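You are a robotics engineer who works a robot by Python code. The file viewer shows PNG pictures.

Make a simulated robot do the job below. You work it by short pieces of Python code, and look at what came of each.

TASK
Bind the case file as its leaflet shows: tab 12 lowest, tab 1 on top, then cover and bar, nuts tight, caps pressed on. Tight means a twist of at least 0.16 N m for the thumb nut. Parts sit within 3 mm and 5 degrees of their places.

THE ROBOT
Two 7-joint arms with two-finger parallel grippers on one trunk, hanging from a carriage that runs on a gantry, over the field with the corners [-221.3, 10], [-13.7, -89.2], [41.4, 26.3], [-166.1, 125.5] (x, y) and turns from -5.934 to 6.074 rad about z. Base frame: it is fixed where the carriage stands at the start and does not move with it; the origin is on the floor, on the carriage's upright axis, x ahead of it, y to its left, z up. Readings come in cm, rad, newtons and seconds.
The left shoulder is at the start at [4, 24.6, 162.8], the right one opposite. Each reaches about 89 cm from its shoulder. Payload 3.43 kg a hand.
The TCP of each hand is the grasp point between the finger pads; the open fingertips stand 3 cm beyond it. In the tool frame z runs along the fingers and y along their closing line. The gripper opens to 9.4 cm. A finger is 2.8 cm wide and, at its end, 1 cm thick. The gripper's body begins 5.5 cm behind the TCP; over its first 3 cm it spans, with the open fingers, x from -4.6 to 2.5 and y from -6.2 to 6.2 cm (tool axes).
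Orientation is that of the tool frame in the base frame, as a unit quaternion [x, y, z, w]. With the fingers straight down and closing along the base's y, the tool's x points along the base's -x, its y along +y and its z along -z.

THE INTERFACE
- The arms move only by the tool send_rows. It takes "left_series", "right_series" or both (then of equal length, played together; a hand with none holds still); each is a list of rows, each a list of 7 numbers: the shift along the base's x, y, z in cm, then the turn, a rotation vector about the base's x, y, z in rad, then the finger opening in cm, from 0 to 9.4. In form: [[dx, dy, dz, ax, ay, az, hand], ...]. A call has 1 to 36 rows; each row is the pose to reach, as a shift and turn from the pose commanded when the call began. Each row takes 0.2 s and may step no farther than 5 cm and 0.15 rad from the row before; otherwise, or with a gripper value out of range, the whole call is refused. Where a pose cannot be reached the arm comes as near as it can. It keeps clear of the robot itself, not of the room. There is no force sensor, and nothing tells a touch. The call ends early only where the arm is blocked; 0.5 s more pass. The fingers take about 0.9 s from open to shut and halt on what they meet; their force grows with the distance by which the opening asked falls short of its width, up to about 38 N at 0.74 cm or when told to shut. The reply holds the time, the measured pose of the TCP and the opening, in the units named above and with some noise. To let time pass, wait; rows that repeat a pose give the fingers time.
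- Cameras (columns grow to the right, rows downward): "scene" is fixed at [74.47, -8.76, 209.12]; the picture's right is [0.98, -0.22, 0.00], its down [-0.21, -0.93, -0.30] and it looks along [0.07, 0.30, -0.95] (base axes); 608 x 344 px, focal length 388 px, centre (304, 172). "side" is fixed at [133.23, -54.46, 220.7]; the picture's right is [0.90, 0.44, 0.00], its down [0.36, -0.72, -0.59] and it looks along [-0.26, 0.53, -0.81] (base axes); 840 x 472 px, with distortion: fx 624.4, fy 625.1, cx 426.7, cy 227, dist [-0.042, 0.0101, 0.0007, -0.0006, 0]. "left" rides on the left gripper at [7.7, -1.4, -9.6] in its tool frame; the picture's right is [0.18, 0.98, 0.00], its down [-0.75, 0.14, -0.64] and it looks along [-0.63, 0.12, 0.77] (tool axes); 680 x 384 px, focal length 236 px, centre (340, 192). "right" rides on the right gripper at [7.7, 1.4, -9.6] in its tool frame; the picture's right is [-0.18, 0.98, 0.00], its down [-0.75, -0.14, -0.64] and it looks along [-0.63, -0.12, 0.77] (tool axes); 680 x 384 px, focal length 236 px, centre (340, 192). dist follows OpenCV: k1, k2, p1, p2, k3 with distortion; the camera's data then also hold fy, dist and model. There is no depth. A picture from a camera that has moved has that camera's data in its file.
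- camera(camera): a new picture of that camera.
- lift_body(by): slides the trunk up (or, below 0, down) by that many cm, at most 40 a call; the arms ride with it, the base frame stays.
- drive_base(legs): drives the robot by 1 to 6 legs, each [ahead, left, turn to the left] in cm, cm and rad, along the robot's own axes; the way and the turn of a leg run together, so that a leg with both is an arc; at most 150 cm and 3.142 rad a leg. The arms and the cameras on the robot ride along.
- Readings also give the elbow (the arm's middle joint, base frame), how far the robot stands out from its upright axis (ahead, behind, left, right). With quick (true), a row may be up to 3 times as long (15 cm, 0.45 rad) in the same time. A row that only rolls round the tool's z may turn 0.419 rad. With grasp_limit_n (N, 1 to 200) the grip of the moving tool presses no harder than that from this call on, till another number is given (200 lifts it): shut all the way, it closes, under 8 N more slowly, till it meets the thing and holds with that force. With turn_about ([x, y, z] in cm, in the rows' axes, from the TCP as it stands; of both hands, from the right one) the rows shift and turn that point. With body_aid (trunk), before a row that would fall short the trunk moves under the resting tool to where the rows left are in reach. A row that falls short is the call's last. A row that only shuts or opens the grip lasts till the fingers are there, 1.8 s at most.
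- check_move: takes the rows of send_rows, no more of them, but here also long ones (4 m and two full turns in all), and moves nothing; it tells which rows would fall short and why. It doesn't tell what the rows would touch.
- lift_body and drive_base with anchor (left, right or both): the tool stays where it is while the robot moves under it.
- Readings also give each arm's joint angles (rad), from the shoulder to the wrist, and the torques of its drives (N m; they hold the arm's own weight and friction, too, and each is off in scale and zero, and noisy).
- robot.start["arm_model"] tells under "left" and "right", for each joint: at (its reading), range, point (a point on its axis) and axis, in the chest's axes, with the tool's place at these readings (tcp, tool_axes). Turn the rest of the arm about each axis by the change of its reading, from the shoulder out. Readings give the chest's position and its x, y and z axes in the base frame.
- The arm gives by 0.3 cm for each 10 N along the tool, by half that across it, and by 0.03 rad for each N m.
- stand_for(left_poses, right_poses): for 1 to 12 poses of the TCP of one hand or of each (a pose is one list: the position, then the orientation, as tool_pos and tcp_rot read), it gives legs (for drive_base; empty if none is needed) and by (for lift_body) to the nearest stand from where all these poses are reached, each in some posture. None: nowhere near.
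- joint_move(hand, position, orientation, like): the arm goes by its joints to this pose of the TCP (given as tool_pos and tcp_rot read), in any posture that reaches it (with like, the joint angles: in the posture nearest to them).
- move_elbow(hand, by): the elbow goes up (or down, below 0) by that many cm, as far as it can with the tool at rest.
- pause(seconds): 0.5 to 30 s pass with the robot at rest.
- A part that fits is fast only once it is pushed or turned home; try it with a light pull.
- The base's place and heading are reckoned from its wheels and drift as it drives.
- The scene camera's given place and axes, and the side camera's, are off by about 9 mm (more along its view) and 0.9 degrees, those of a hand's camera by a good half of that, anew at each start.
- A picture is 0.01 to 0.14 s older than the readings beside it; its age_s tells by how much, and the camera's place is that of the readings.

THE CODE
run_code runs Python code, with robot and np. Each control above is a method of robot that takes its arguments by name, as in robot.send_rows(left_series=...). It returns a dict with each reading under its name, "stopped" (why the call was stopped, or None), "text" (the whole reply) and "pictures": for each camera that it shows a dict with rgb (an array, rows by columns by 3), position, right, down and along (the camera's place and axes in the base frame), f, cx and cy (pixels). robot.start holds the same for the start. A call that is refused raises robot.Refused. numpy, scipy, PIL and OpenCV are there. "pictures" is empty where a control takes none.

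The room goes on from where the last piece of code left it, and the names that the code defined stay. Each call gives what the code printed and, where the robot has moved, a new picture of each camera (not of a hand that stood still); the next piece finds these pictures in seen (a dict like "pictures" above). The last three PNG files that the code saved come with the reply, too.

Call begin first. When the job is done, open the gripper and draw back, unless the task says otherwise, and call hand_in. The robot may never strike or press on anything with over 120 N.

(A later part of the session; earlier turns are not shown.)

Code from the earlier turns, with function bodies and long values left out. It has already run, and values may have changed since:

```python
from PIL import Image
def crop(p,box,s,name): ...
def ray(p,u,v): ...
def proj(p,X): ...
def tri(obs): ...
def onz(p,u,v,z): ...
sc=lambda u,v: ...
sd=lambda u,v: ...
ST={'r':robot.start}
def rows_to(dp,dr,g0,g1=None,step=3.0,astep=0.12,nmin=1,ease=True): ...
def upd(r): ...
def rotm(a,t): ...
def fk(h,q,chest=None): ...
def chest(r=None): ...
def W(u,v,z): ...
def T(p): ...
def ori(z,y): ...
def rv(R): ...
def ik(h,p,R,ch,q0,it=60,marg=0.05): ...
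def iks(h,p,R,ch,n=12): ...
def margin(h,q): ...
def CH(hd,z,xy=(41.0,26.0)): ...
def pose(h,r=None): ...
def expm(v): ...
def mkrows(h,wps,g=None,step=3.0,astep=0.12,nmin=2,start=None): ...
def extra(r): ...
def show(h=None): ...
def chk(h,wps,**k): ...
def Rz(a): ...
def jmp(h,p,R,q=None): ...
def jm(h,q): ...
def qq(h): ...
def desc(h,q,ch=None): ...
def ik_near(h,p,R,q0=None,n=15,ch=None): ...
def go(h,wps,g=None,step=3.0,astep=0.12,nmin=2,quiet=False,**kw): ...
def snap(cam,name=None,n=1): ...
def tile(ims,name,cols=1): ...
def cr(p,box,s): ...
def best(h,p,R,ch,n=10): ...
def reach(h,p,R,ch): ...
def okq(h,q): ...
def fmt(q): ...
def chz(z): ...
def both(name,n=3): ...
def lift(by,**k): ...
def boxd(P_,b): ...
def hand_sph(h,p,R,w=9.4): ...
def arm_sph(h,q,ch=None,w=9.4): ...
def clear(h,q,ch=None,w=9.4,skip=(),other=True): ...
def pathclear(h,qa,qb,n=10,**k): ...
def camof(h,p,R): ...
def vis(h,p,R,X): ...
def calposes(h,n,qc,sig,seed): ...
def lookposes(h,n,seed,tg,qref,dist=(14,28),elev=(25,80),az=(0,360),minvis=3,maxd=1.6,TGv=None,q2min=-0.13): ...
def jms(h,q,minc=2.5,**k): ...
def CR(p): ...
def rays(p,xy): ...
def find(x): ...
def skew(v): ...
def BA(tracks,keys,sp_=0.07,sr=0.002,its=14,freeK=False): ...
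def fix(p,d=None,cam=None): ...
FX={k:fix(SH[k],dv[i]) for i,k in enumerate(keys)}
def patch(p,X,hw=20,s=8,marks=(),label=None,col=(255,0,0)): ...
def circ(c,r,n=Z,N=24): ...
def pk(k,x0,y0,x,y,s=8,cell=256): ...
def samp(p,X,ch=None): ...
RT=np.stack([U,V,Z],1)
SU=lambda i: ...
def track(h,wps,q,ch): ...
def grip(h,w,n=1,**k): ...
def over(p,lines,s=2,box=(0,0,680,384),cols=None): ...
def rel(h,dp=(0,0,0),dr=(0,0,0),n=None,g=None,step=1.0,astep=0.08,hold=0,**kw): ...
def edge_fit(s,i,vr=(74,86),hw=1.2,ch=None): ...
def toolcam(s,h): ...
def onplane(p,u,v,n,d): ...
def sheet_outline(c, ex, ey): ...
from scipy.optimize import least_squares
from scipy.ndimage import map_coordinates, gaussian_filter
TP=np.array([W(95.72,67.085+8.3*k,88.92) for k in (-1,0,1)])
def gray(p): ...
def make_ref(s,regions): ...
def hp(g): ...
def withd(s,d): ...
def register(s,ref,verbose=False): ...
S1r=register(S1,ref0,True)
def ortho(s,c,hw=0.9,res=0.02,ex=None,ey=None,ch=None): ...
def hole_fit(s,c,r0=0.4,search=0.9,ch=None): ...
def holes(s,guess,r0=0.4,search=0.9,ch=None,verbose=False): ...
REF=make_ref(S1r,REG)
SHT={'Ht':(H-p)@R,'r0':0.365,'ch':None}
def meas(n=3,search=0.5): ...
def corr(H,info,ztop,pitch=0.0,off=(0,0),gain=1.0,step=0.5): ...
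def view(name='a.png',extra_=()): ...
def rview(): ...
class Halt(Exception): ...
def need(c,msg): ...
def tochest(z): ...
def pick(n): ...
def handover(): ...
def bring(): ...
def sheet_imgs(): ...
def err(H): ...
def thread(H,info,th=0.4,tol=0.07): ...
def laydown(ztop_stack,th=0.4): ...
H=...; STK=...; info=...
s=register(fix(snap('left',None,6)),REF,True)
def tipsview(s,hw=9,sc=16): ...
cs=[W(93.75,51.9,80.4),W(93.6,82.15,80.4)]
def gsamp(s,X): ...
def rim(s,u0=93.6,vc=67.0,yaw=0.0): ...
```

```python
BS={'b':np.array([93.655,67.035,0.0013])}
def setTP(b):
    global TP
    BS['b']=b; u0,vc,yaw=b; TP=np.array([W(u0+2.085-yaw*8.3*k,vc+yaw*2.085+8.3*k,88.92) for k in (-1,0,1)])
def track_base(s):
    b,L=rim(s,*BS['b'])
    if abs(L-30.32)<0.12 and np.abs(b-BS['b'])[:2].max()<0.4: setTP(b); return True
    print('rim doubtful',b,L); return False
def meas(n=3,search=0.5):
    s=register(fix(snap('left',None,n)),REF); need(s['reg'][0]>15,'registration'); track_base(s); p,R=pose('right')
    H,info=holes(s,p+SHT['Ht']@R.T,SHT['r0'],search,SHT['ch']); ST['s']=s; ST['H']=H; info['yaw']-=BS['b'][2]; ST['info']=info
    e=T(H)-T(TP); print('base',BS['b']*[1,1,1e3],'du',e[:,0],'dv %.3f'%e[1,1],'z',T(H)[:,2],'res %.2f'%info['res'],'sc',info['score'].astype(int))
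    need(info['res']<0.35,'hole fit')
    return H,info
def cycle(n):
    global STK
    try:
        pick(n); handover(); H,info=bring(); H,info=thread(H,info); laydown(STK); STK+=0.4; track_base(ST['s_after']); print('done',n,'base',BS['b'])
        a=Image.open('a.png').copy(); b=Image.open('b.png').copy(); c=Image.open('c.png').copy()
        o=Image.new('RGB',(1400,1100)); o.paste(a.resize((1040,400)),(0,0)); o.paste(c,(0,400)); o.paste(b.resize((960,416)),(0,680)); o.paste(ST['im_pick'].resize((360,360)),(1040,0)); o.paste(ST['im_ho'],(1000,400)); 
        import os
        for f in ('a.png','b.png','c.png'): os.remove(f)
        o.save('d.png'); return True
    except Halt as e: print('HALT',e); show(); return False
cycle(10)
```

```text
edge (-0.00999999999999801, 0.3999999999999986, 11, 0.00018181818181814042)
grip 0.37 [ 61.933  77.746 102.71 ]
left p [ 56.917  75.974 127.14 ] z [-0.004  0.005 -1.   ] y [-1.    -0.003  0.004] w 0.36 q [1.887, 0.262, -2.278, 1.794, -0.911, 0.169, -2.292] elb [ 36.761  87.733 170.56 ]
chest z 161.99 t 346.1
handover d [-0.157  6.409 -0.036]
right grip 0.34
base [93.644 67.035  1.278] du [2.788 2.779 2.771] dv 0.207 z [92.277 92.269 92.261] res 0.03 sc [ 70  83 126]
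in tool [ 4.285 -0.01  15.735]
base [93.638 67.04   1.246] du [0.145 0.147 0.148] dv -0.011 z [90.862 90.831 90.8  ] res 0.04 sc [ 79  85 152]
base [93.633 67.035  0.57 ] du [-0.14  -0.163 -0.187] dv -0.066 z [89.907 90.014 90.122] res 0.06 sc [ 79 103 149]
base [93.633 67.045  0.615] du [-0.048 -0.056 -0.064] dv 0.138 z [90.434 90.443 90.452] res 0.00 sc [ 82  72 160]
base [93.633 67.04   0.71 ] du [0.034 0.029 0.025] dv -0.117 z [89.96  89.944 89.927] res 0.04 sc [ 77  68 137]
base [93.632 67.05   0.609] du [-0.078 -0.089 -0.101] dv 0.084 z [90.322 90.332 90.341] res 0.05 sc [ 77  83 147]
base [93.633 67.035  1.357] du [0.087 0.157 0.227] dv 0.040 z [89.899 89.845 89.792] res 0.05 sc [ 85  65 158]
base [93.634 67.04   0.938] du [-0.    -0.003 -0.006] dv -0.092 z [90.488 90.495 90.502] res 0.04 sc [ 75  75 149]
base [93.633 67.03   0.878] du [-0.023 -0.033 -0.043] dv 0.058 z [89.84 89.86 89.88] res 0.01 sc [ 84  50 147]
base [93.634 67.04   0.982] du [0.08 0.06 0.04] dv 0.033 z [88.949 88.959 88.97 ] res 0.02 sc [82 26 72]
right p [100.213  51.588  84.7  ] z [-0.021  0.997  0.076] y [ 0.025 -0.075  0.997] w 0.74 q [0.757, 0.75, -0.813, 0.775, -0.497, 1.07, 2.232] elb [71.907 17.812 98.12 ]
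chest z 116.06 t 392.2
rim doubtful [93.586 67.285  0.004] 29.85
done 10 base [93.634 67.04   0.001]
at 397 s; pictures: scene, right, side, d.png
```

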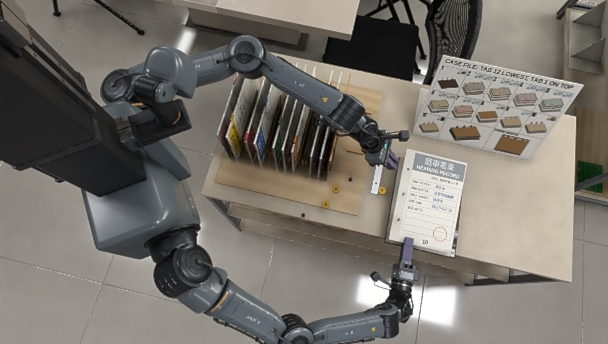

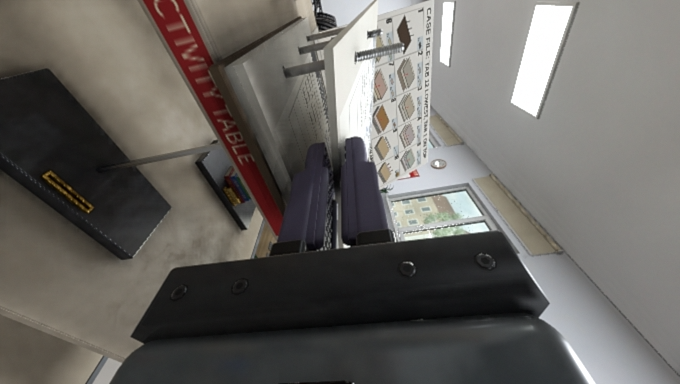

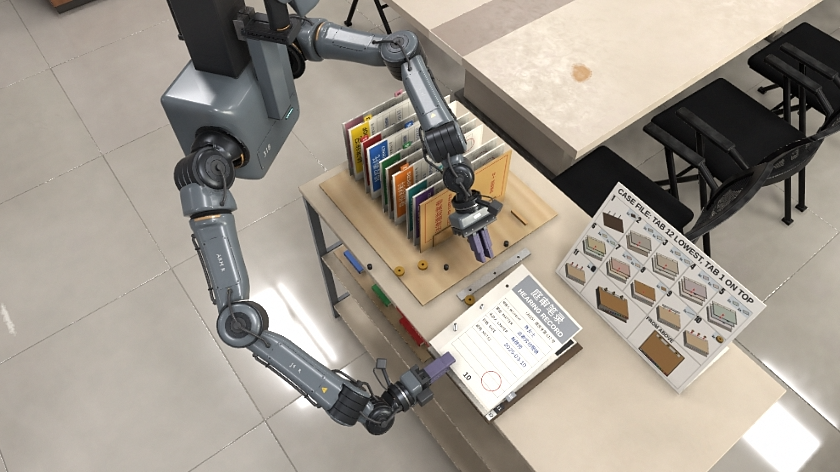

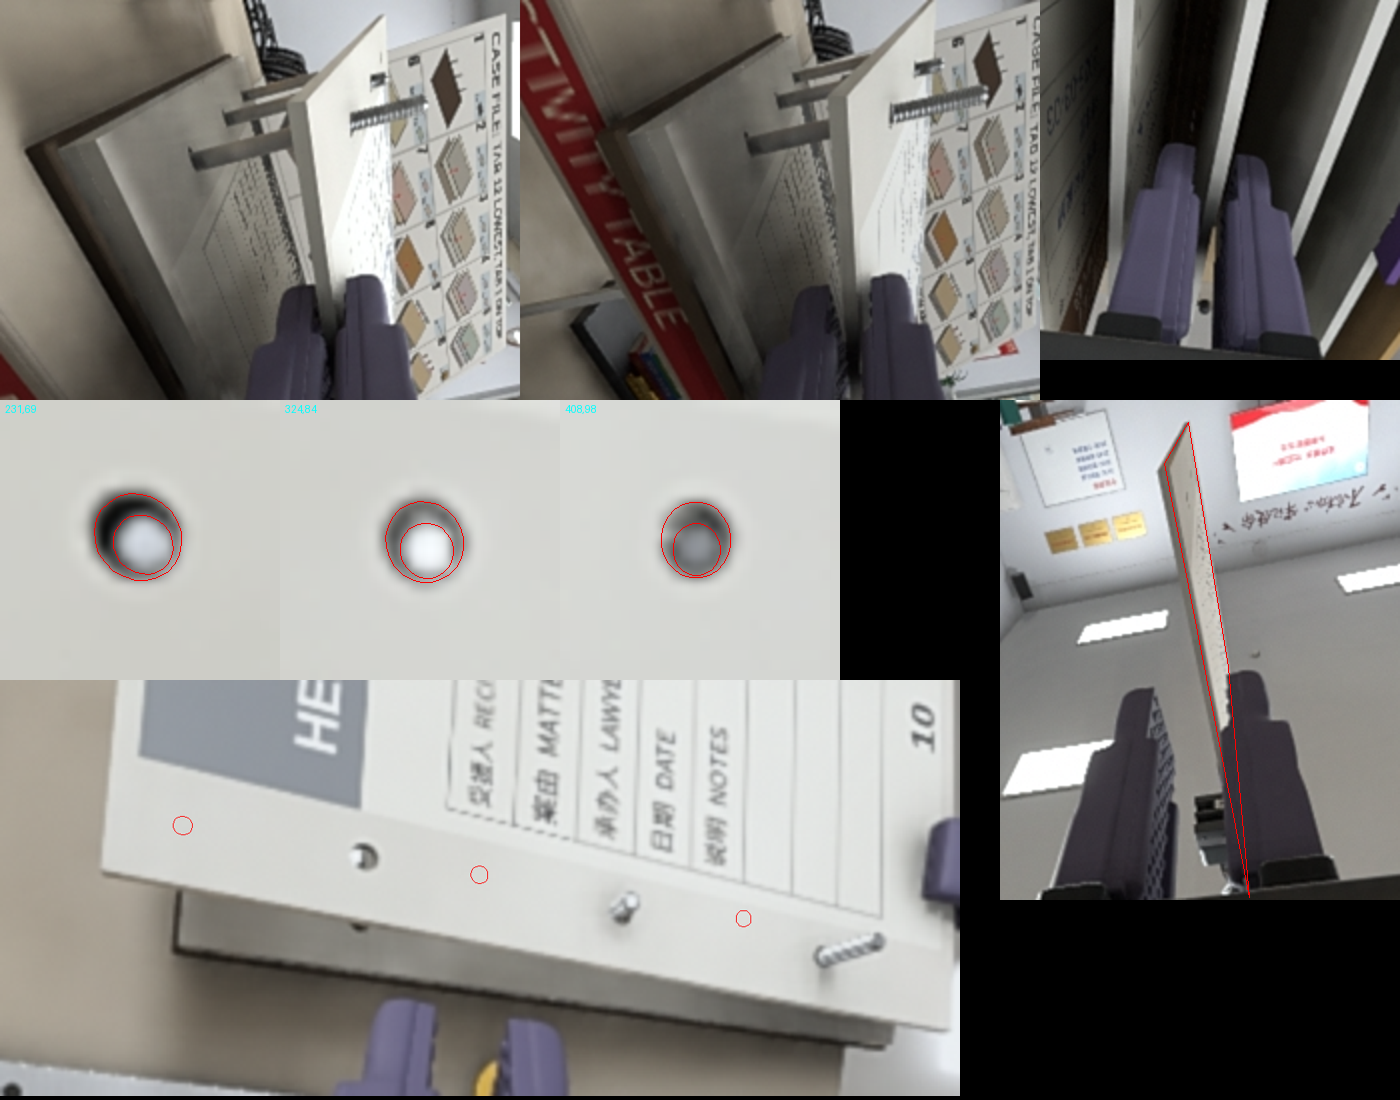

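```python
show('right'); print(ST['r']['right_joint torques'])
s=register(fix(snap('left',None,4)),REF,True); sr=fix(snap('right',None,3))
cr(s,(190,30,530,190),4).save('a.png'); cr(sr,(170,0,450,230),4.5).save('b.png')
for n,(x,y) in {'far corner':(178,950),'near corner':(886,1046)}.items(): print(n,T(onz(s,190+x/3.2,40+(y-680)/3.2,80.1)))
for n,(x,y) in {'tip2':(358,857),'tip1':(630,898),'tip0':(879,940)}.items(): print(n,T(onz(s,190+x/3.2,40+(y-680)/3.2,88.92)))
```

```text
right p [100.245  46.551  83.74 ] z [-0.003  1.     0.025] y [ 0.006 -0.025  1.   ] w 1.08 q [0.679, 0.853, -0.768, 0.853, -0.525, 1.061, 2.21] elb [71.428 14.215 98.63 ]
chest z 115.87 t 397.4
[9.3, 10.73, 4.92, 0.59, 0.45, -1.14, -0.32]
[ 0.001  0.073 -0.02   2.623 -1.726  0.015] (33, 33, 0.09)
far corner [93.74  77.387 80.1  ]
near corner [93.952 46.94  80.1  ]
tip2 [95.645 70.558 88.92 ]
tip1 [95.77  62.441 88.92 ]
tip0 [95.76  54.116 88.92 ]
at 398 s; pictures: scene, side, a.png, b.png
```

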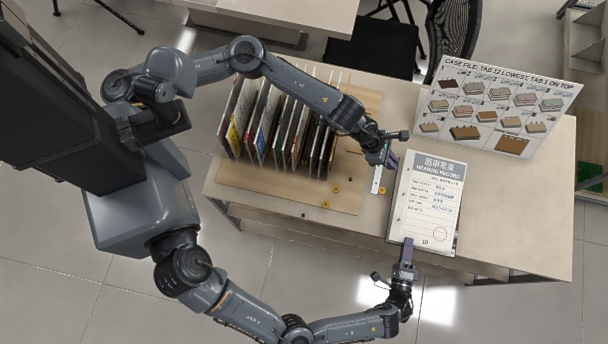

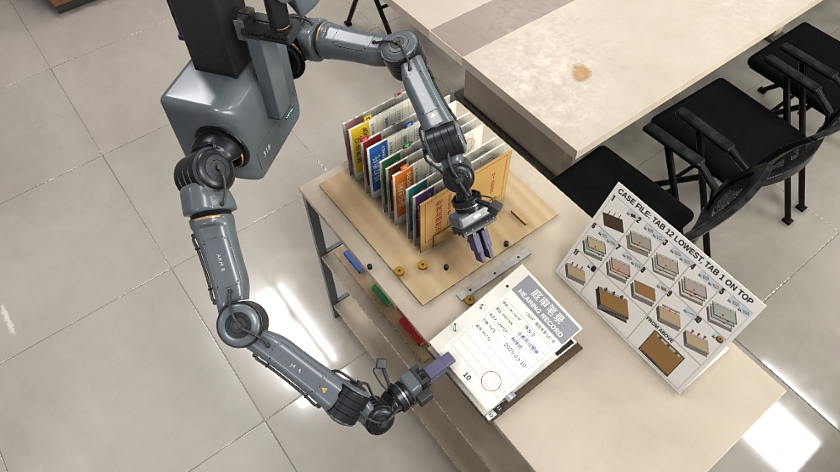

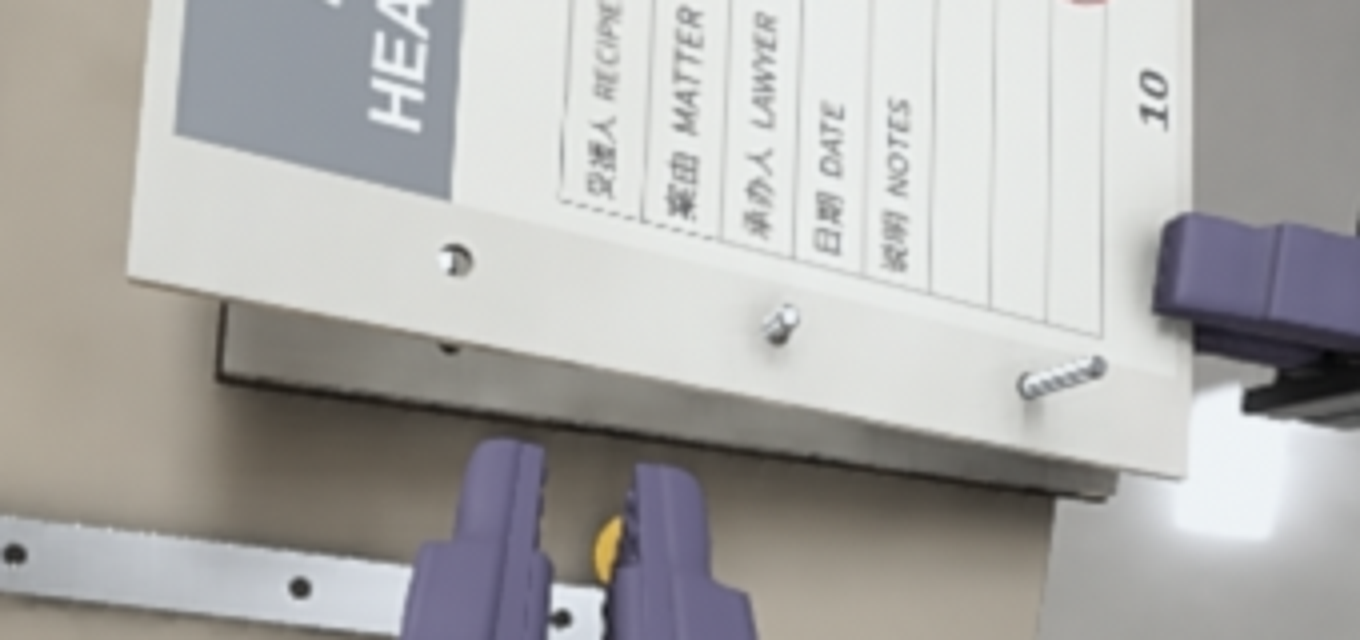

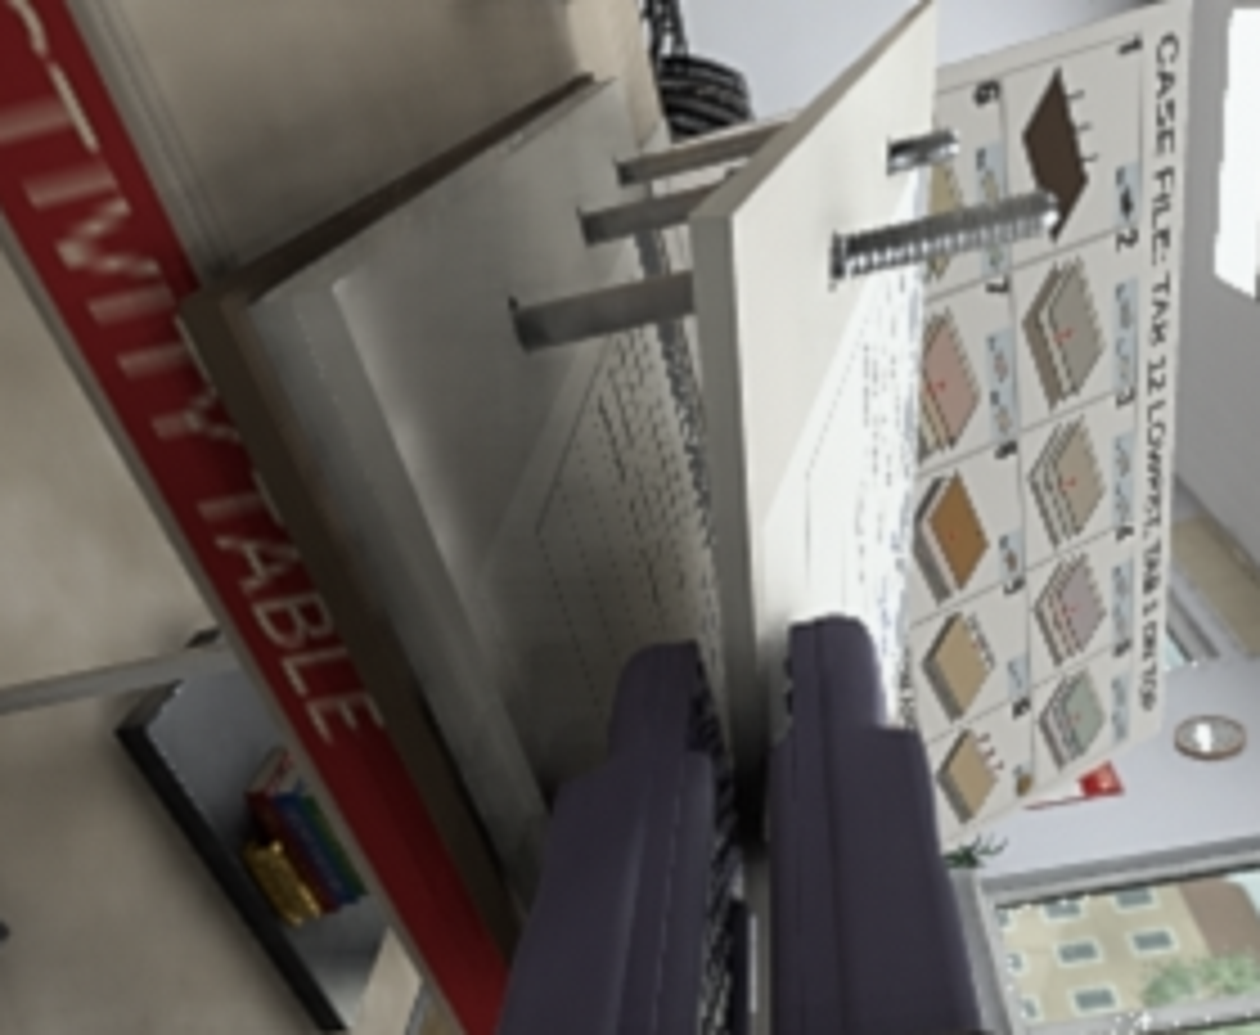

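```python
ims=[]
rel('right',[0,0,2.0],step=0.4); show('right'); ims.append(rview())
rel('right',[0,0,2.0],step=0.4); show('right'); ims.append(rview())
tile(ims,'b.png',2); cr(snap('left',None,2),(190,30,530,190),4).save('a.png')
```

```text
right p [100.245  46.108  85.21 ] z [-0.003  1.     0.007] y [-0.004 -0.007  1.   ] w 1.04 q [0.663, 0.888, -0.735, 0.916, -0.546, 1.019, 2.215] elb [71.092 12.947 99.24 ]
chest z 115.88 t 400.0
right p [99.976 46.301 87.23 ] z [-0.     1.     0.003] y [-0.005 -0.003  1.   ] w 1.05 q [0.637, 0.918, -0.674, 0.998, -0.564, 0.967, 2.239] elb [71.166 11.653 99.54 ]
chest z 115.88 t 402.0
at 403 s; pictures: scene, right, side, b.png, a.png
```

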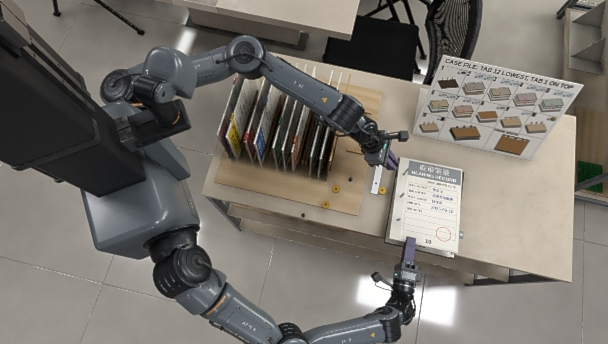

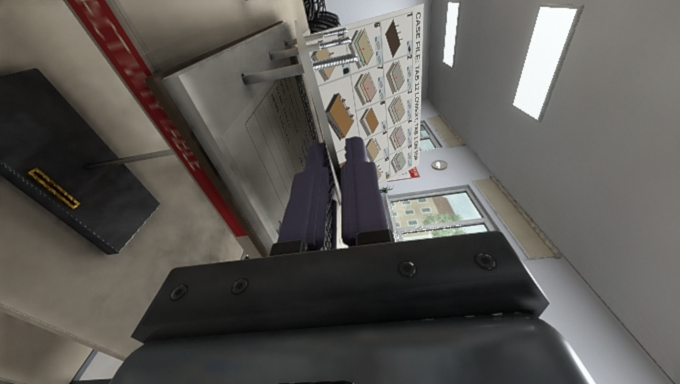

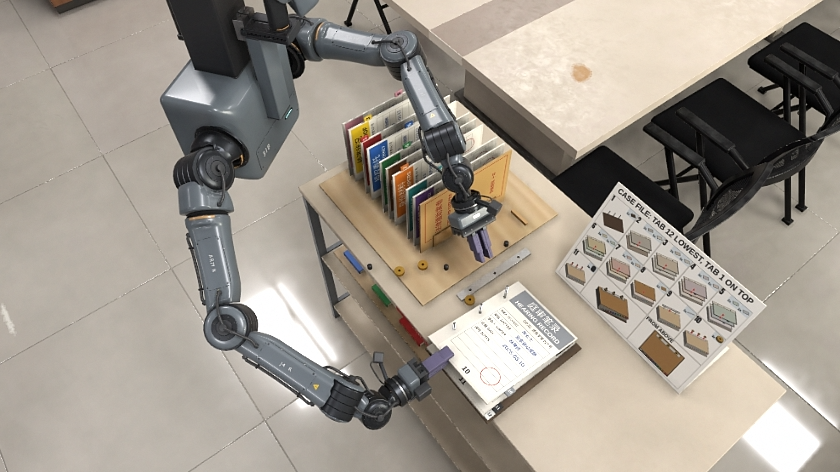

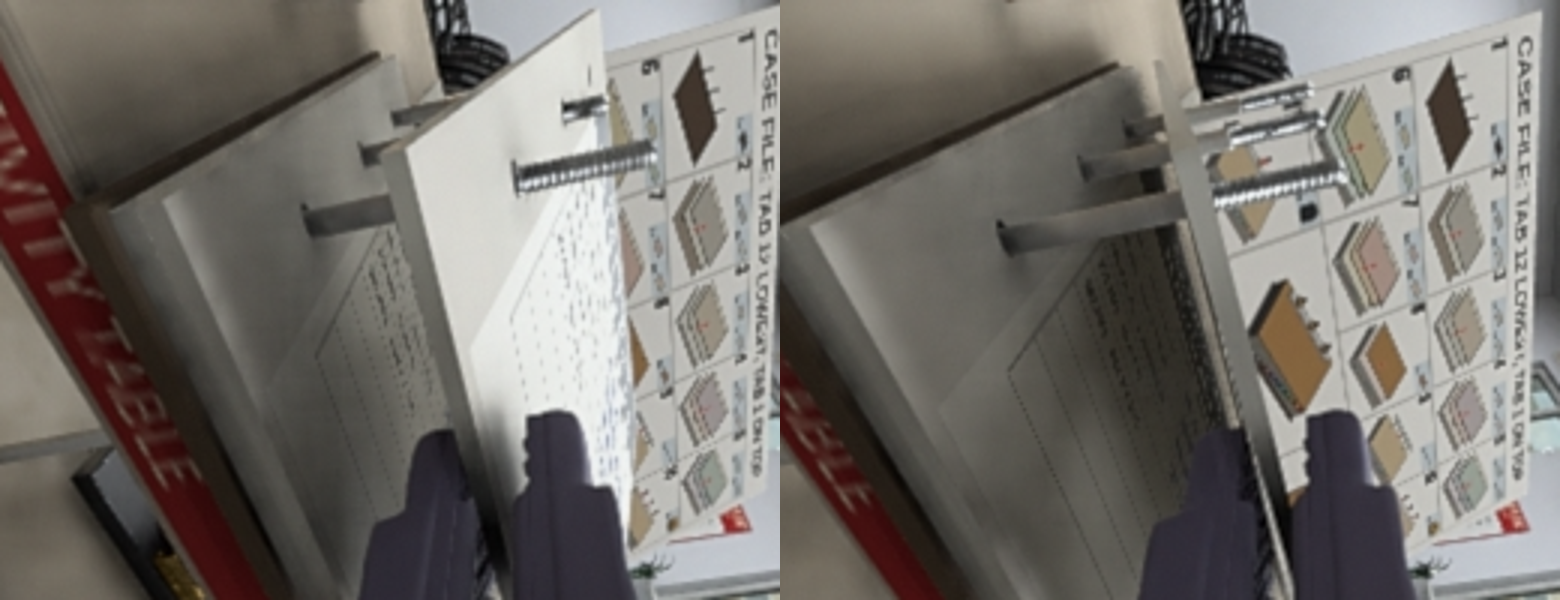

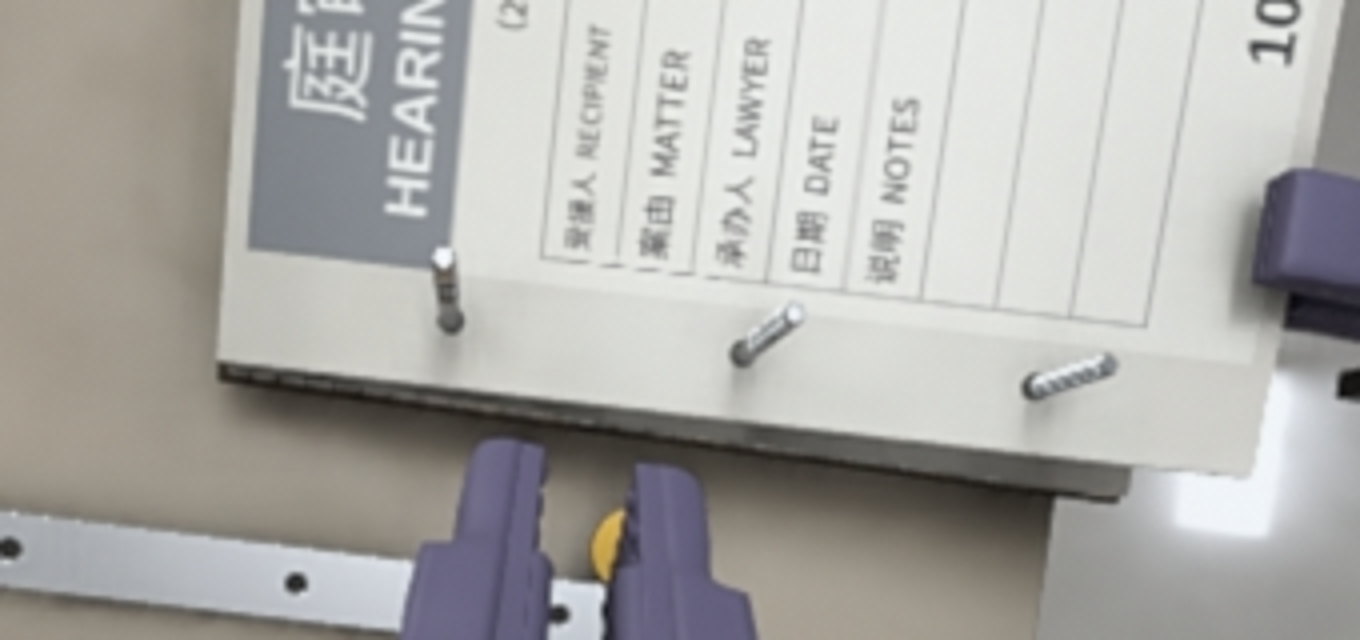

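```python
ims=[]
rel('right',[0,0,-2.0],step=0.4); show('right'); ims.append(rview())
rel('right',[0,0,-2.0],step=0.4); show('right'); ims.append(rview())
tile(ims,'b.png',2); cr(snap('left',None,2),(190,30,530,190),4).save('a.png')
```

```text
right p [100.217  46.261  85.1  ] z [-0.003  1.     0.01 ] y [-0.004 -0.01   1.   ] w 1.0 q [0.668, 0.881, -0.733, 0.906, -0.557, 1.021, 2.206] elb [71.352 13.26  99.14 ]
chest z 115.96 t 404.4
right p [100.163  46.235  83.35 ] z [-0.004  1.     0.008] y [-0.003 -0.008  1.   ] w 1.0 q [0.684, 0.853, -0.777, 0.84, -0.545, 1.061, 2.182] elb [71.492 14.035 98.83 ]
chest z 115.96 t 406.1
at 407 s; pictures: scene, right, side, b.png, a.png
```

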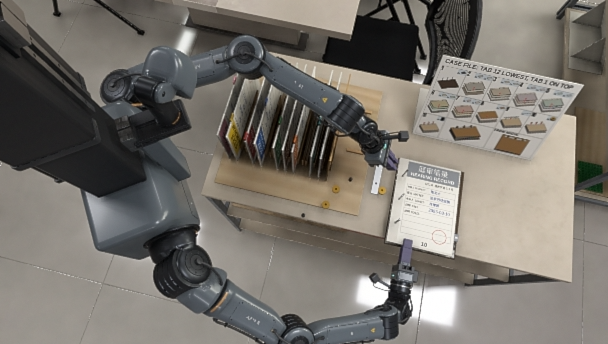

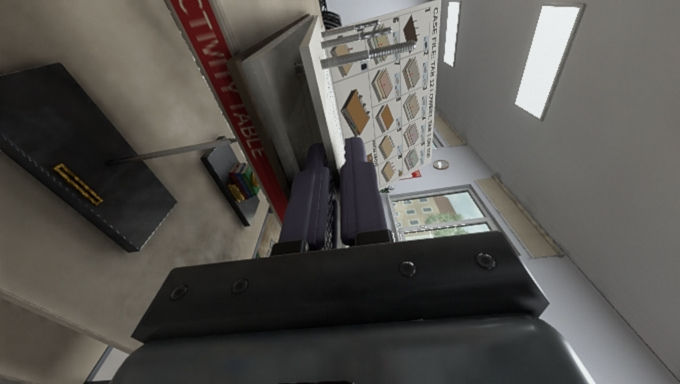

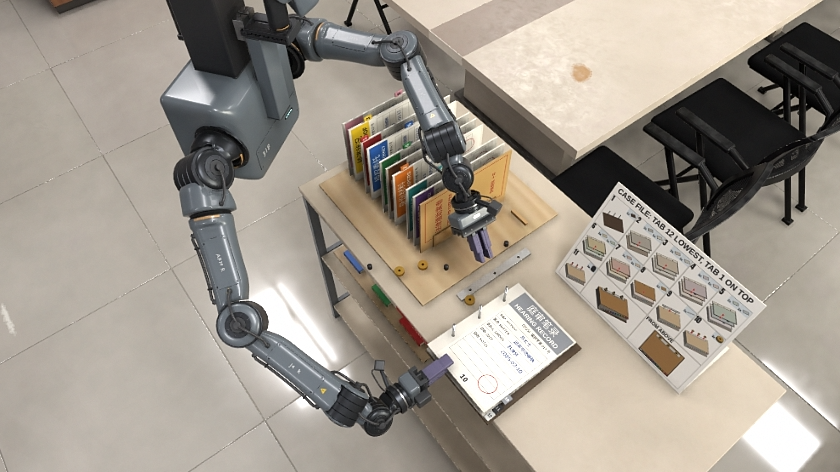

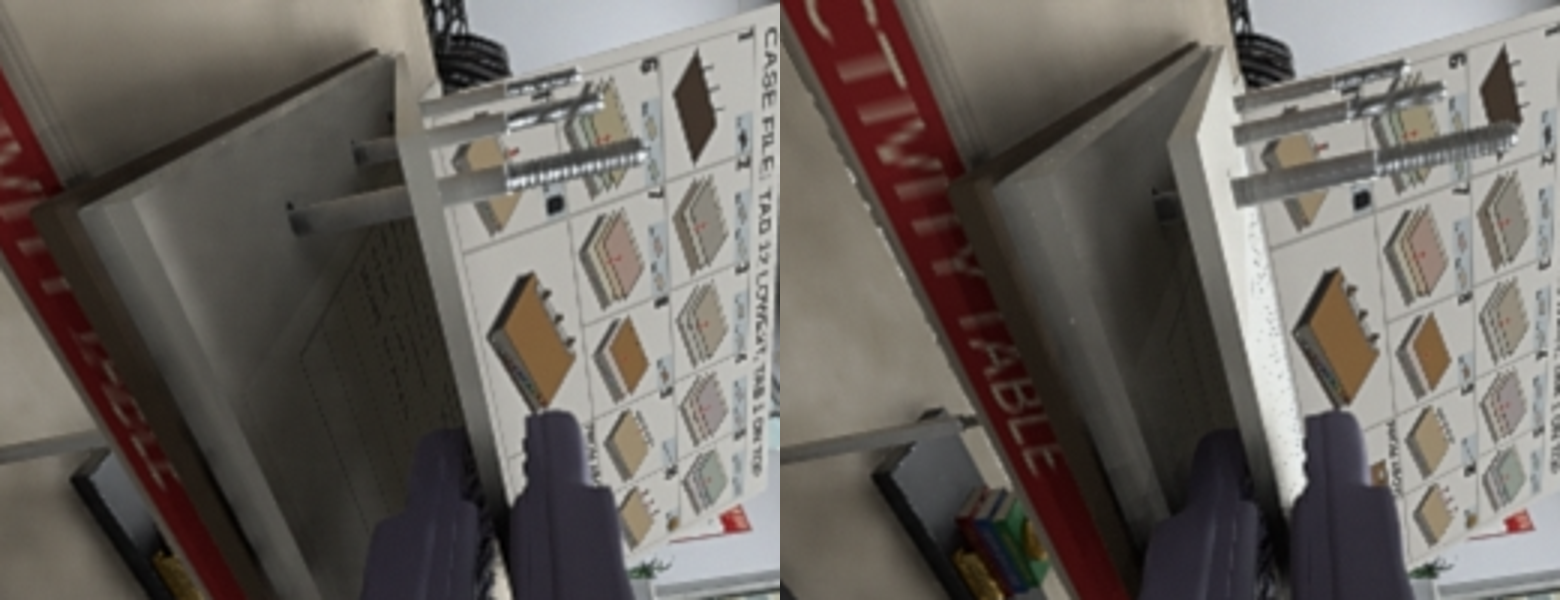

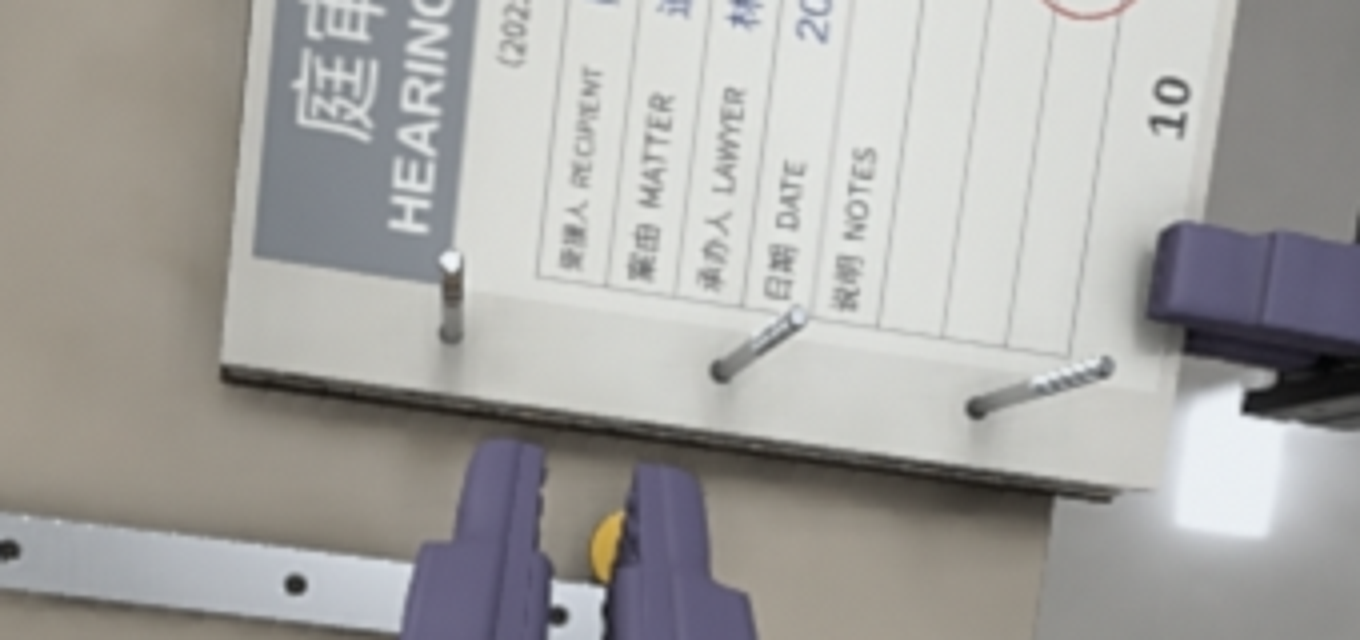

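```python
print(grip('right',0)); show('right')
s=register(fix(snap('left',None,2)),REF); b,L=rim(s,93.85,62.1,0.007); print(b,L)
rel('right',[0,2.0,0],step=0.3); show('right')
s=register(fix(snap('left',None,2)),REF); b,L=rim(s,93.85,b[1]+1.9,0.007); print(b,L)
if abs(L-30.3)<0.4 and abs(b[2])<0.03:
    rel('right',[0,67.05-b[1],0],step=0.3); show('right')
    s=register(fix(snap('left',None,2)),REF); b,L=rim(s,93.85,67.0,0.007); print(b,L)
cr(s,(190,30,530,190),4).save('a.png'); rview().save('b.png')
```

```text
0.33
right p [100.118  46.236  83.26 ] z [-0.002  1.    -0.   ] y [0.001 0.    1.   ] w 0.33 q [0.684, 0.857, -0.778, 0.845, -0.548, 1.052, 2.182] elb [71.288 13.905 98.86 ]
chest z 115.96 t 408.1
[93.514 62.03   0.005] 30.340000000000003
right p [100.167  47.899  83.41 ] z [ 0.001  1.    -0.   ] y [0.001 0.    1.   ] w 0.33 q [0.707, 0.826, -0.787, 0.829, -0.546, 1.03, 2.182] elb [71.892 15.079 98.67 ]
chest z 115.96 t 410.2
[93.64  63.805 -0.02 ] 30.290000000000006
right p [100.163  51.298  83.32 ] z [-0.  1.  0.] y [ 0. -0.  1.] w 0.33 q [0.742, 0.768, -0.798, 0.81, -0.543, 0.981, 2.18] elb [72.032 17.362 98.11 ]
chest z 115.96 t 413.2
[93.546 67.25  -0.021] 30.319999999999993
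at 414 s; pictures: scene, right, side, a.png, b.png
```

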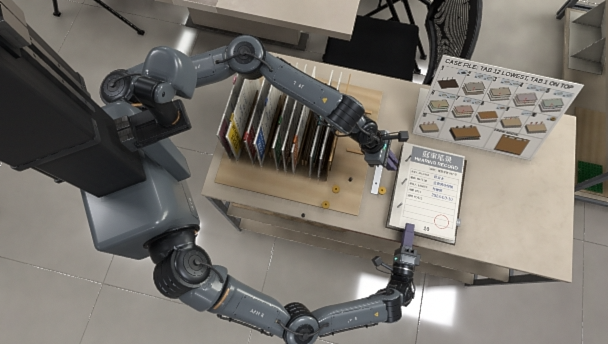

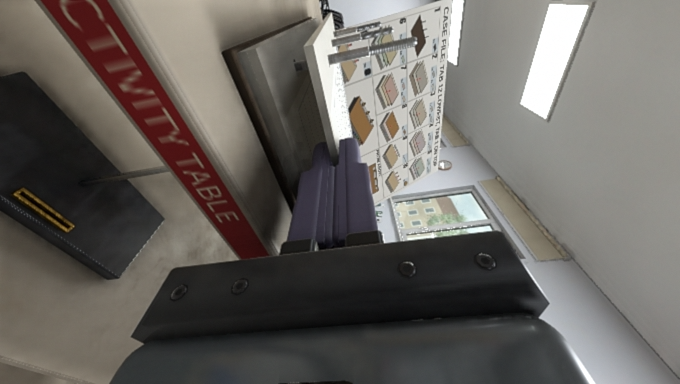

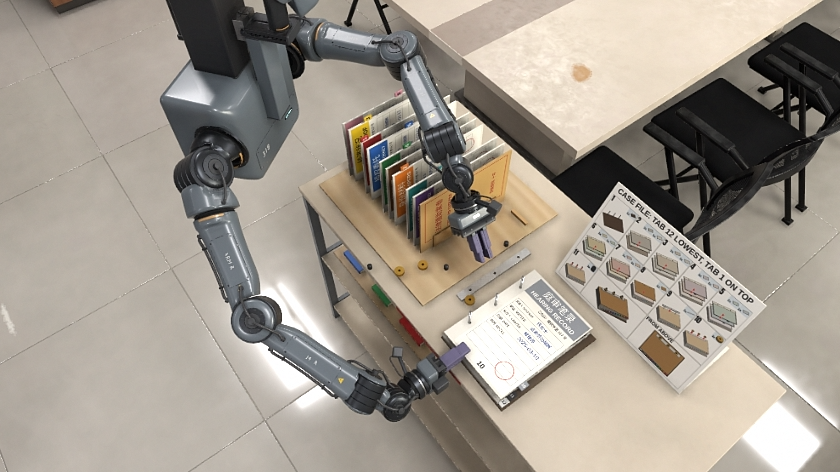

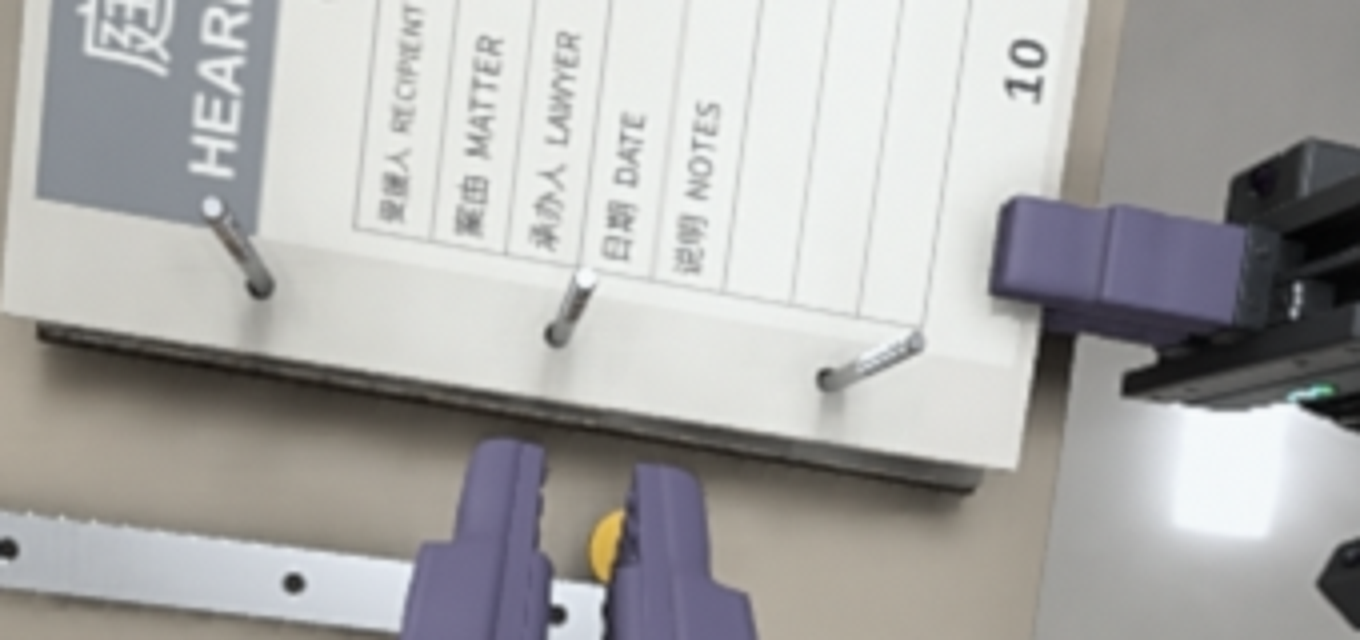

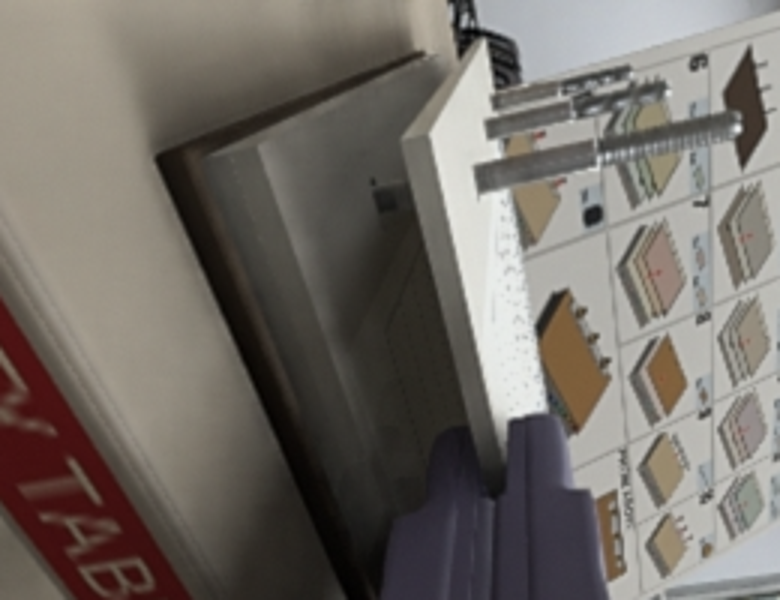

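```python
setTP(b)
print(grip('right',1.0)); rel('right',[0,-1.0,0],step=0.5)
s=register(fix(snap('left',None,2)),REF); print(track_base(s),BS['b'])
need(abs(BS['b'][1]-b[1])<0.3,'base follows')
rel('right',[0,-4.2,0],step=0.6); rview().save('b.png')
s=register(fix(snap('left',None,4)),REF); print(track_base(s),BS['b']); 
tile([over(s,[circ(t,.25) for t in TP],3,(180,40,480,170))]+tipsview(s),'a.png',1) if False else None
over(s,[circ(t,.25) for t in TP],4,(180,40,480,170)).save('a.png'); tile(tipsview(s),'c.png',3); print(STK)
```

```text
1.05
True [93.538 67.275 -0.023]
True [93.55  67.27  -0.022]
81.65
at 419 s; pictures: scene, right, side, b.png, a.png, c.png
```

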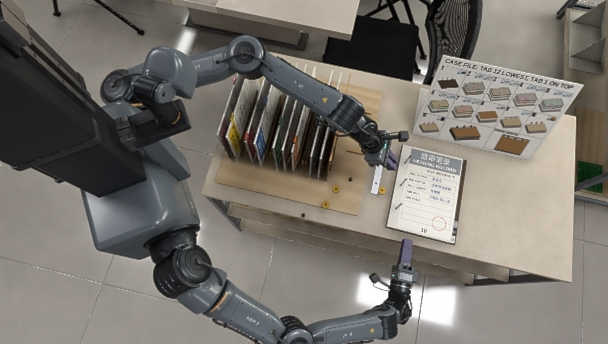

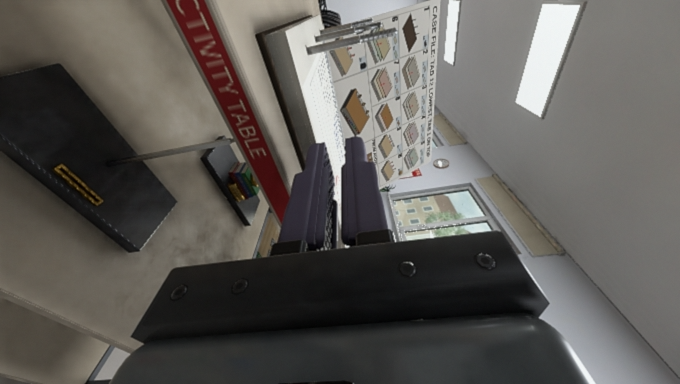

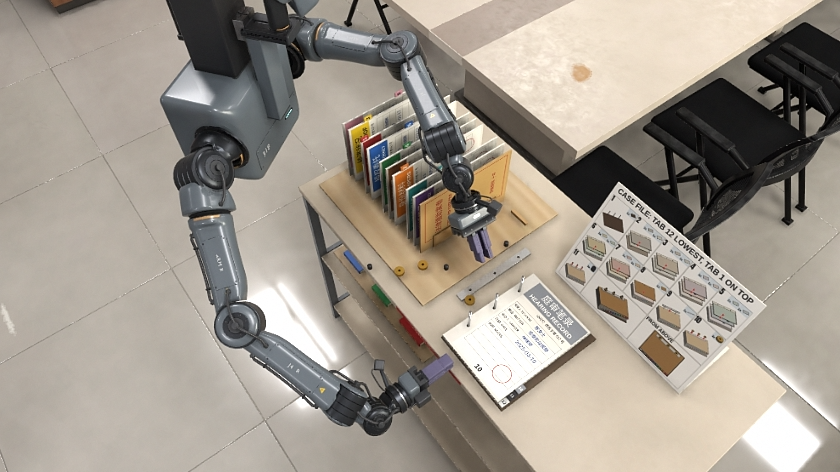

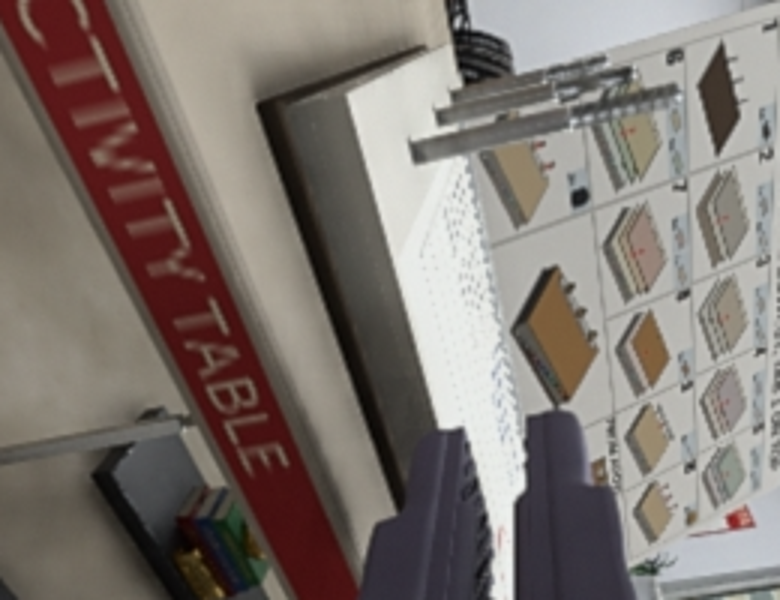

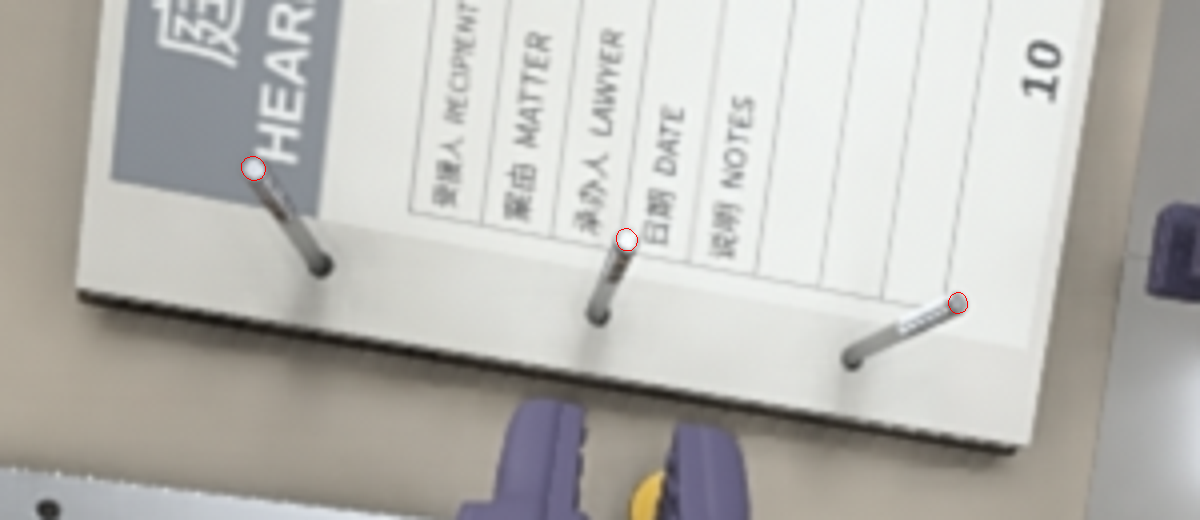

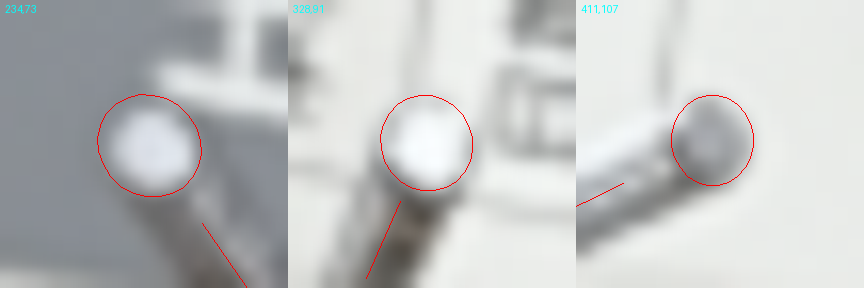

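```python
try:
    pick(9); handover(); H,info=bring(); sheet_imgs()
    corr(H,info,92.4); H,info=meas()
    print('zero moves')
    for k in range(3): rel('right',[0,0,0]); H,info=meas(2)
    print('trunk moves')
    for b_ in (-0.5,-0.5,-0.5,1.5): lift(b_); H,info=meas(2)
    print('arm moves')
    for b_ in (-0.5,-0.5,-0.5,1.5): rel('right',[0,0,b_],step=0.25); H,info=meas(2); print(qq('right'))
except Halt as e: print('HALT',e); show()
```

```text
edge (0.060000000000002274, 0.3999999999999986, 7, 0.0002517985611515147)
grip 0.34 [ 56.244  77.78  102.46 ]
left p [ 57.048  75.838 126.95 ] z [ 0.003  0.001 -1.   ] y [-1.    -0.006 -0.003] w 0.34 q [1.869, 0.269, -2.271, 1.787, -0.911, 0.157, -2.297] elb [ 36.738  87.921 169.98 ]
chest z 162.38 t 444.9
handover d [0.107 6.506 0.221]
right grip 0.36
base [ 93.542  67.27  -22.521] du [2.889 2.71  2.532] dv -0.222 z [92.751 92.814 92.876] res 0.01 sc [ 76  81 121]
in tool [ 4.561  0.029 15.597]
base [ 93.538  67.24  -22.758] du [-0.11  -0.124 -0.138] dv -0.068 z [92.35  92.32  92.291] res 0.07 sc [ 78  86 124]
zero moves
base [ 93.537  67.255 -22.413] du [-0.123 -0.131 -0.14 ] dv -0.077 z [92.359 92.324 92.289] res 0.05 sc [ 71  79 118]
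base [ 93.536  67.26  -22.623] du [-0.12  -0.133 -0.145] dv -0.088 z [92.351 92.319 92.286] res 0.07 sc [ 74  89 121]
base [ 93.537  67.26  -22.737] du [-0.119 -0.132 -0.144] dv -0.085 z [92.351 92.319 92.288] res 0.07 sc [ 76  89 125]
trunk moves
base [ 93.538  67.235 -22.63 ] du [-0.137 -0.149 -0.161] dv -0.086 z [91.856 91.823 91.791] res 0.02 sc [ 75  85 125]
base [ 93.536  67.225 -23.315] du [-0.147 -0.162 -0.177] dv -0.065 z [91.352 91.335 91.317] res 0.01 sc [ 79  85 130]
base [ 93.535  67.245 -22.892] du [-0.133 -0.147 -0.161] dv -0.094 z [90.83  90.816 90.802] res 0.03 sc [ 76  86 131]
base [ 93.536  67.265 -22.841] du [-0.146 -0.156 -0.165] dv -0.130 z [92.318 92.288 92.258] res 0.02 sc [ 78  89 129]
arm moves
base [ 93.534  67.255 -23.111] du [-0.101 -0.12  -0.139] dv -0.058 z [91.876 91.852 91.829] res 0.04 sc [ 81  78 129]
[ 0.661  0.906 -0.654  1.148 -0.485  0.796  2.375]
base [ 93.534  67.25  -22.882] du [-0.045 -0.06  -0.076] dv -0.155 z [91.45  91.425 91.4  ] res 0.02 sc [ 71  79 127]
[ 0.663  0.902 -0.66   1.138 -0.483  0.805  2.368]
base [ 93.534  67.26  -22.742] du [-0.097 -0.114 -0.131] dv -0.097 z [90.963 90.944 90.925] res 0.02 sc [ 79  70 125]
[ 0.661  0.895 -0.665  1.127 -0.482  0.808  2.36 ]
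base [ 93.536  67.26  -22.589] du [-0.087 -0.102 -0.118] dv -0.133 z [92.425 92.402 92.378] res 0.10 sc [ 81  95 135]
[ 0.66   0.911 -0.642  1.162 -0.494  0.787  2.379]
at 493 s; pictures: scene, right, left, side, a.png, b.png
```

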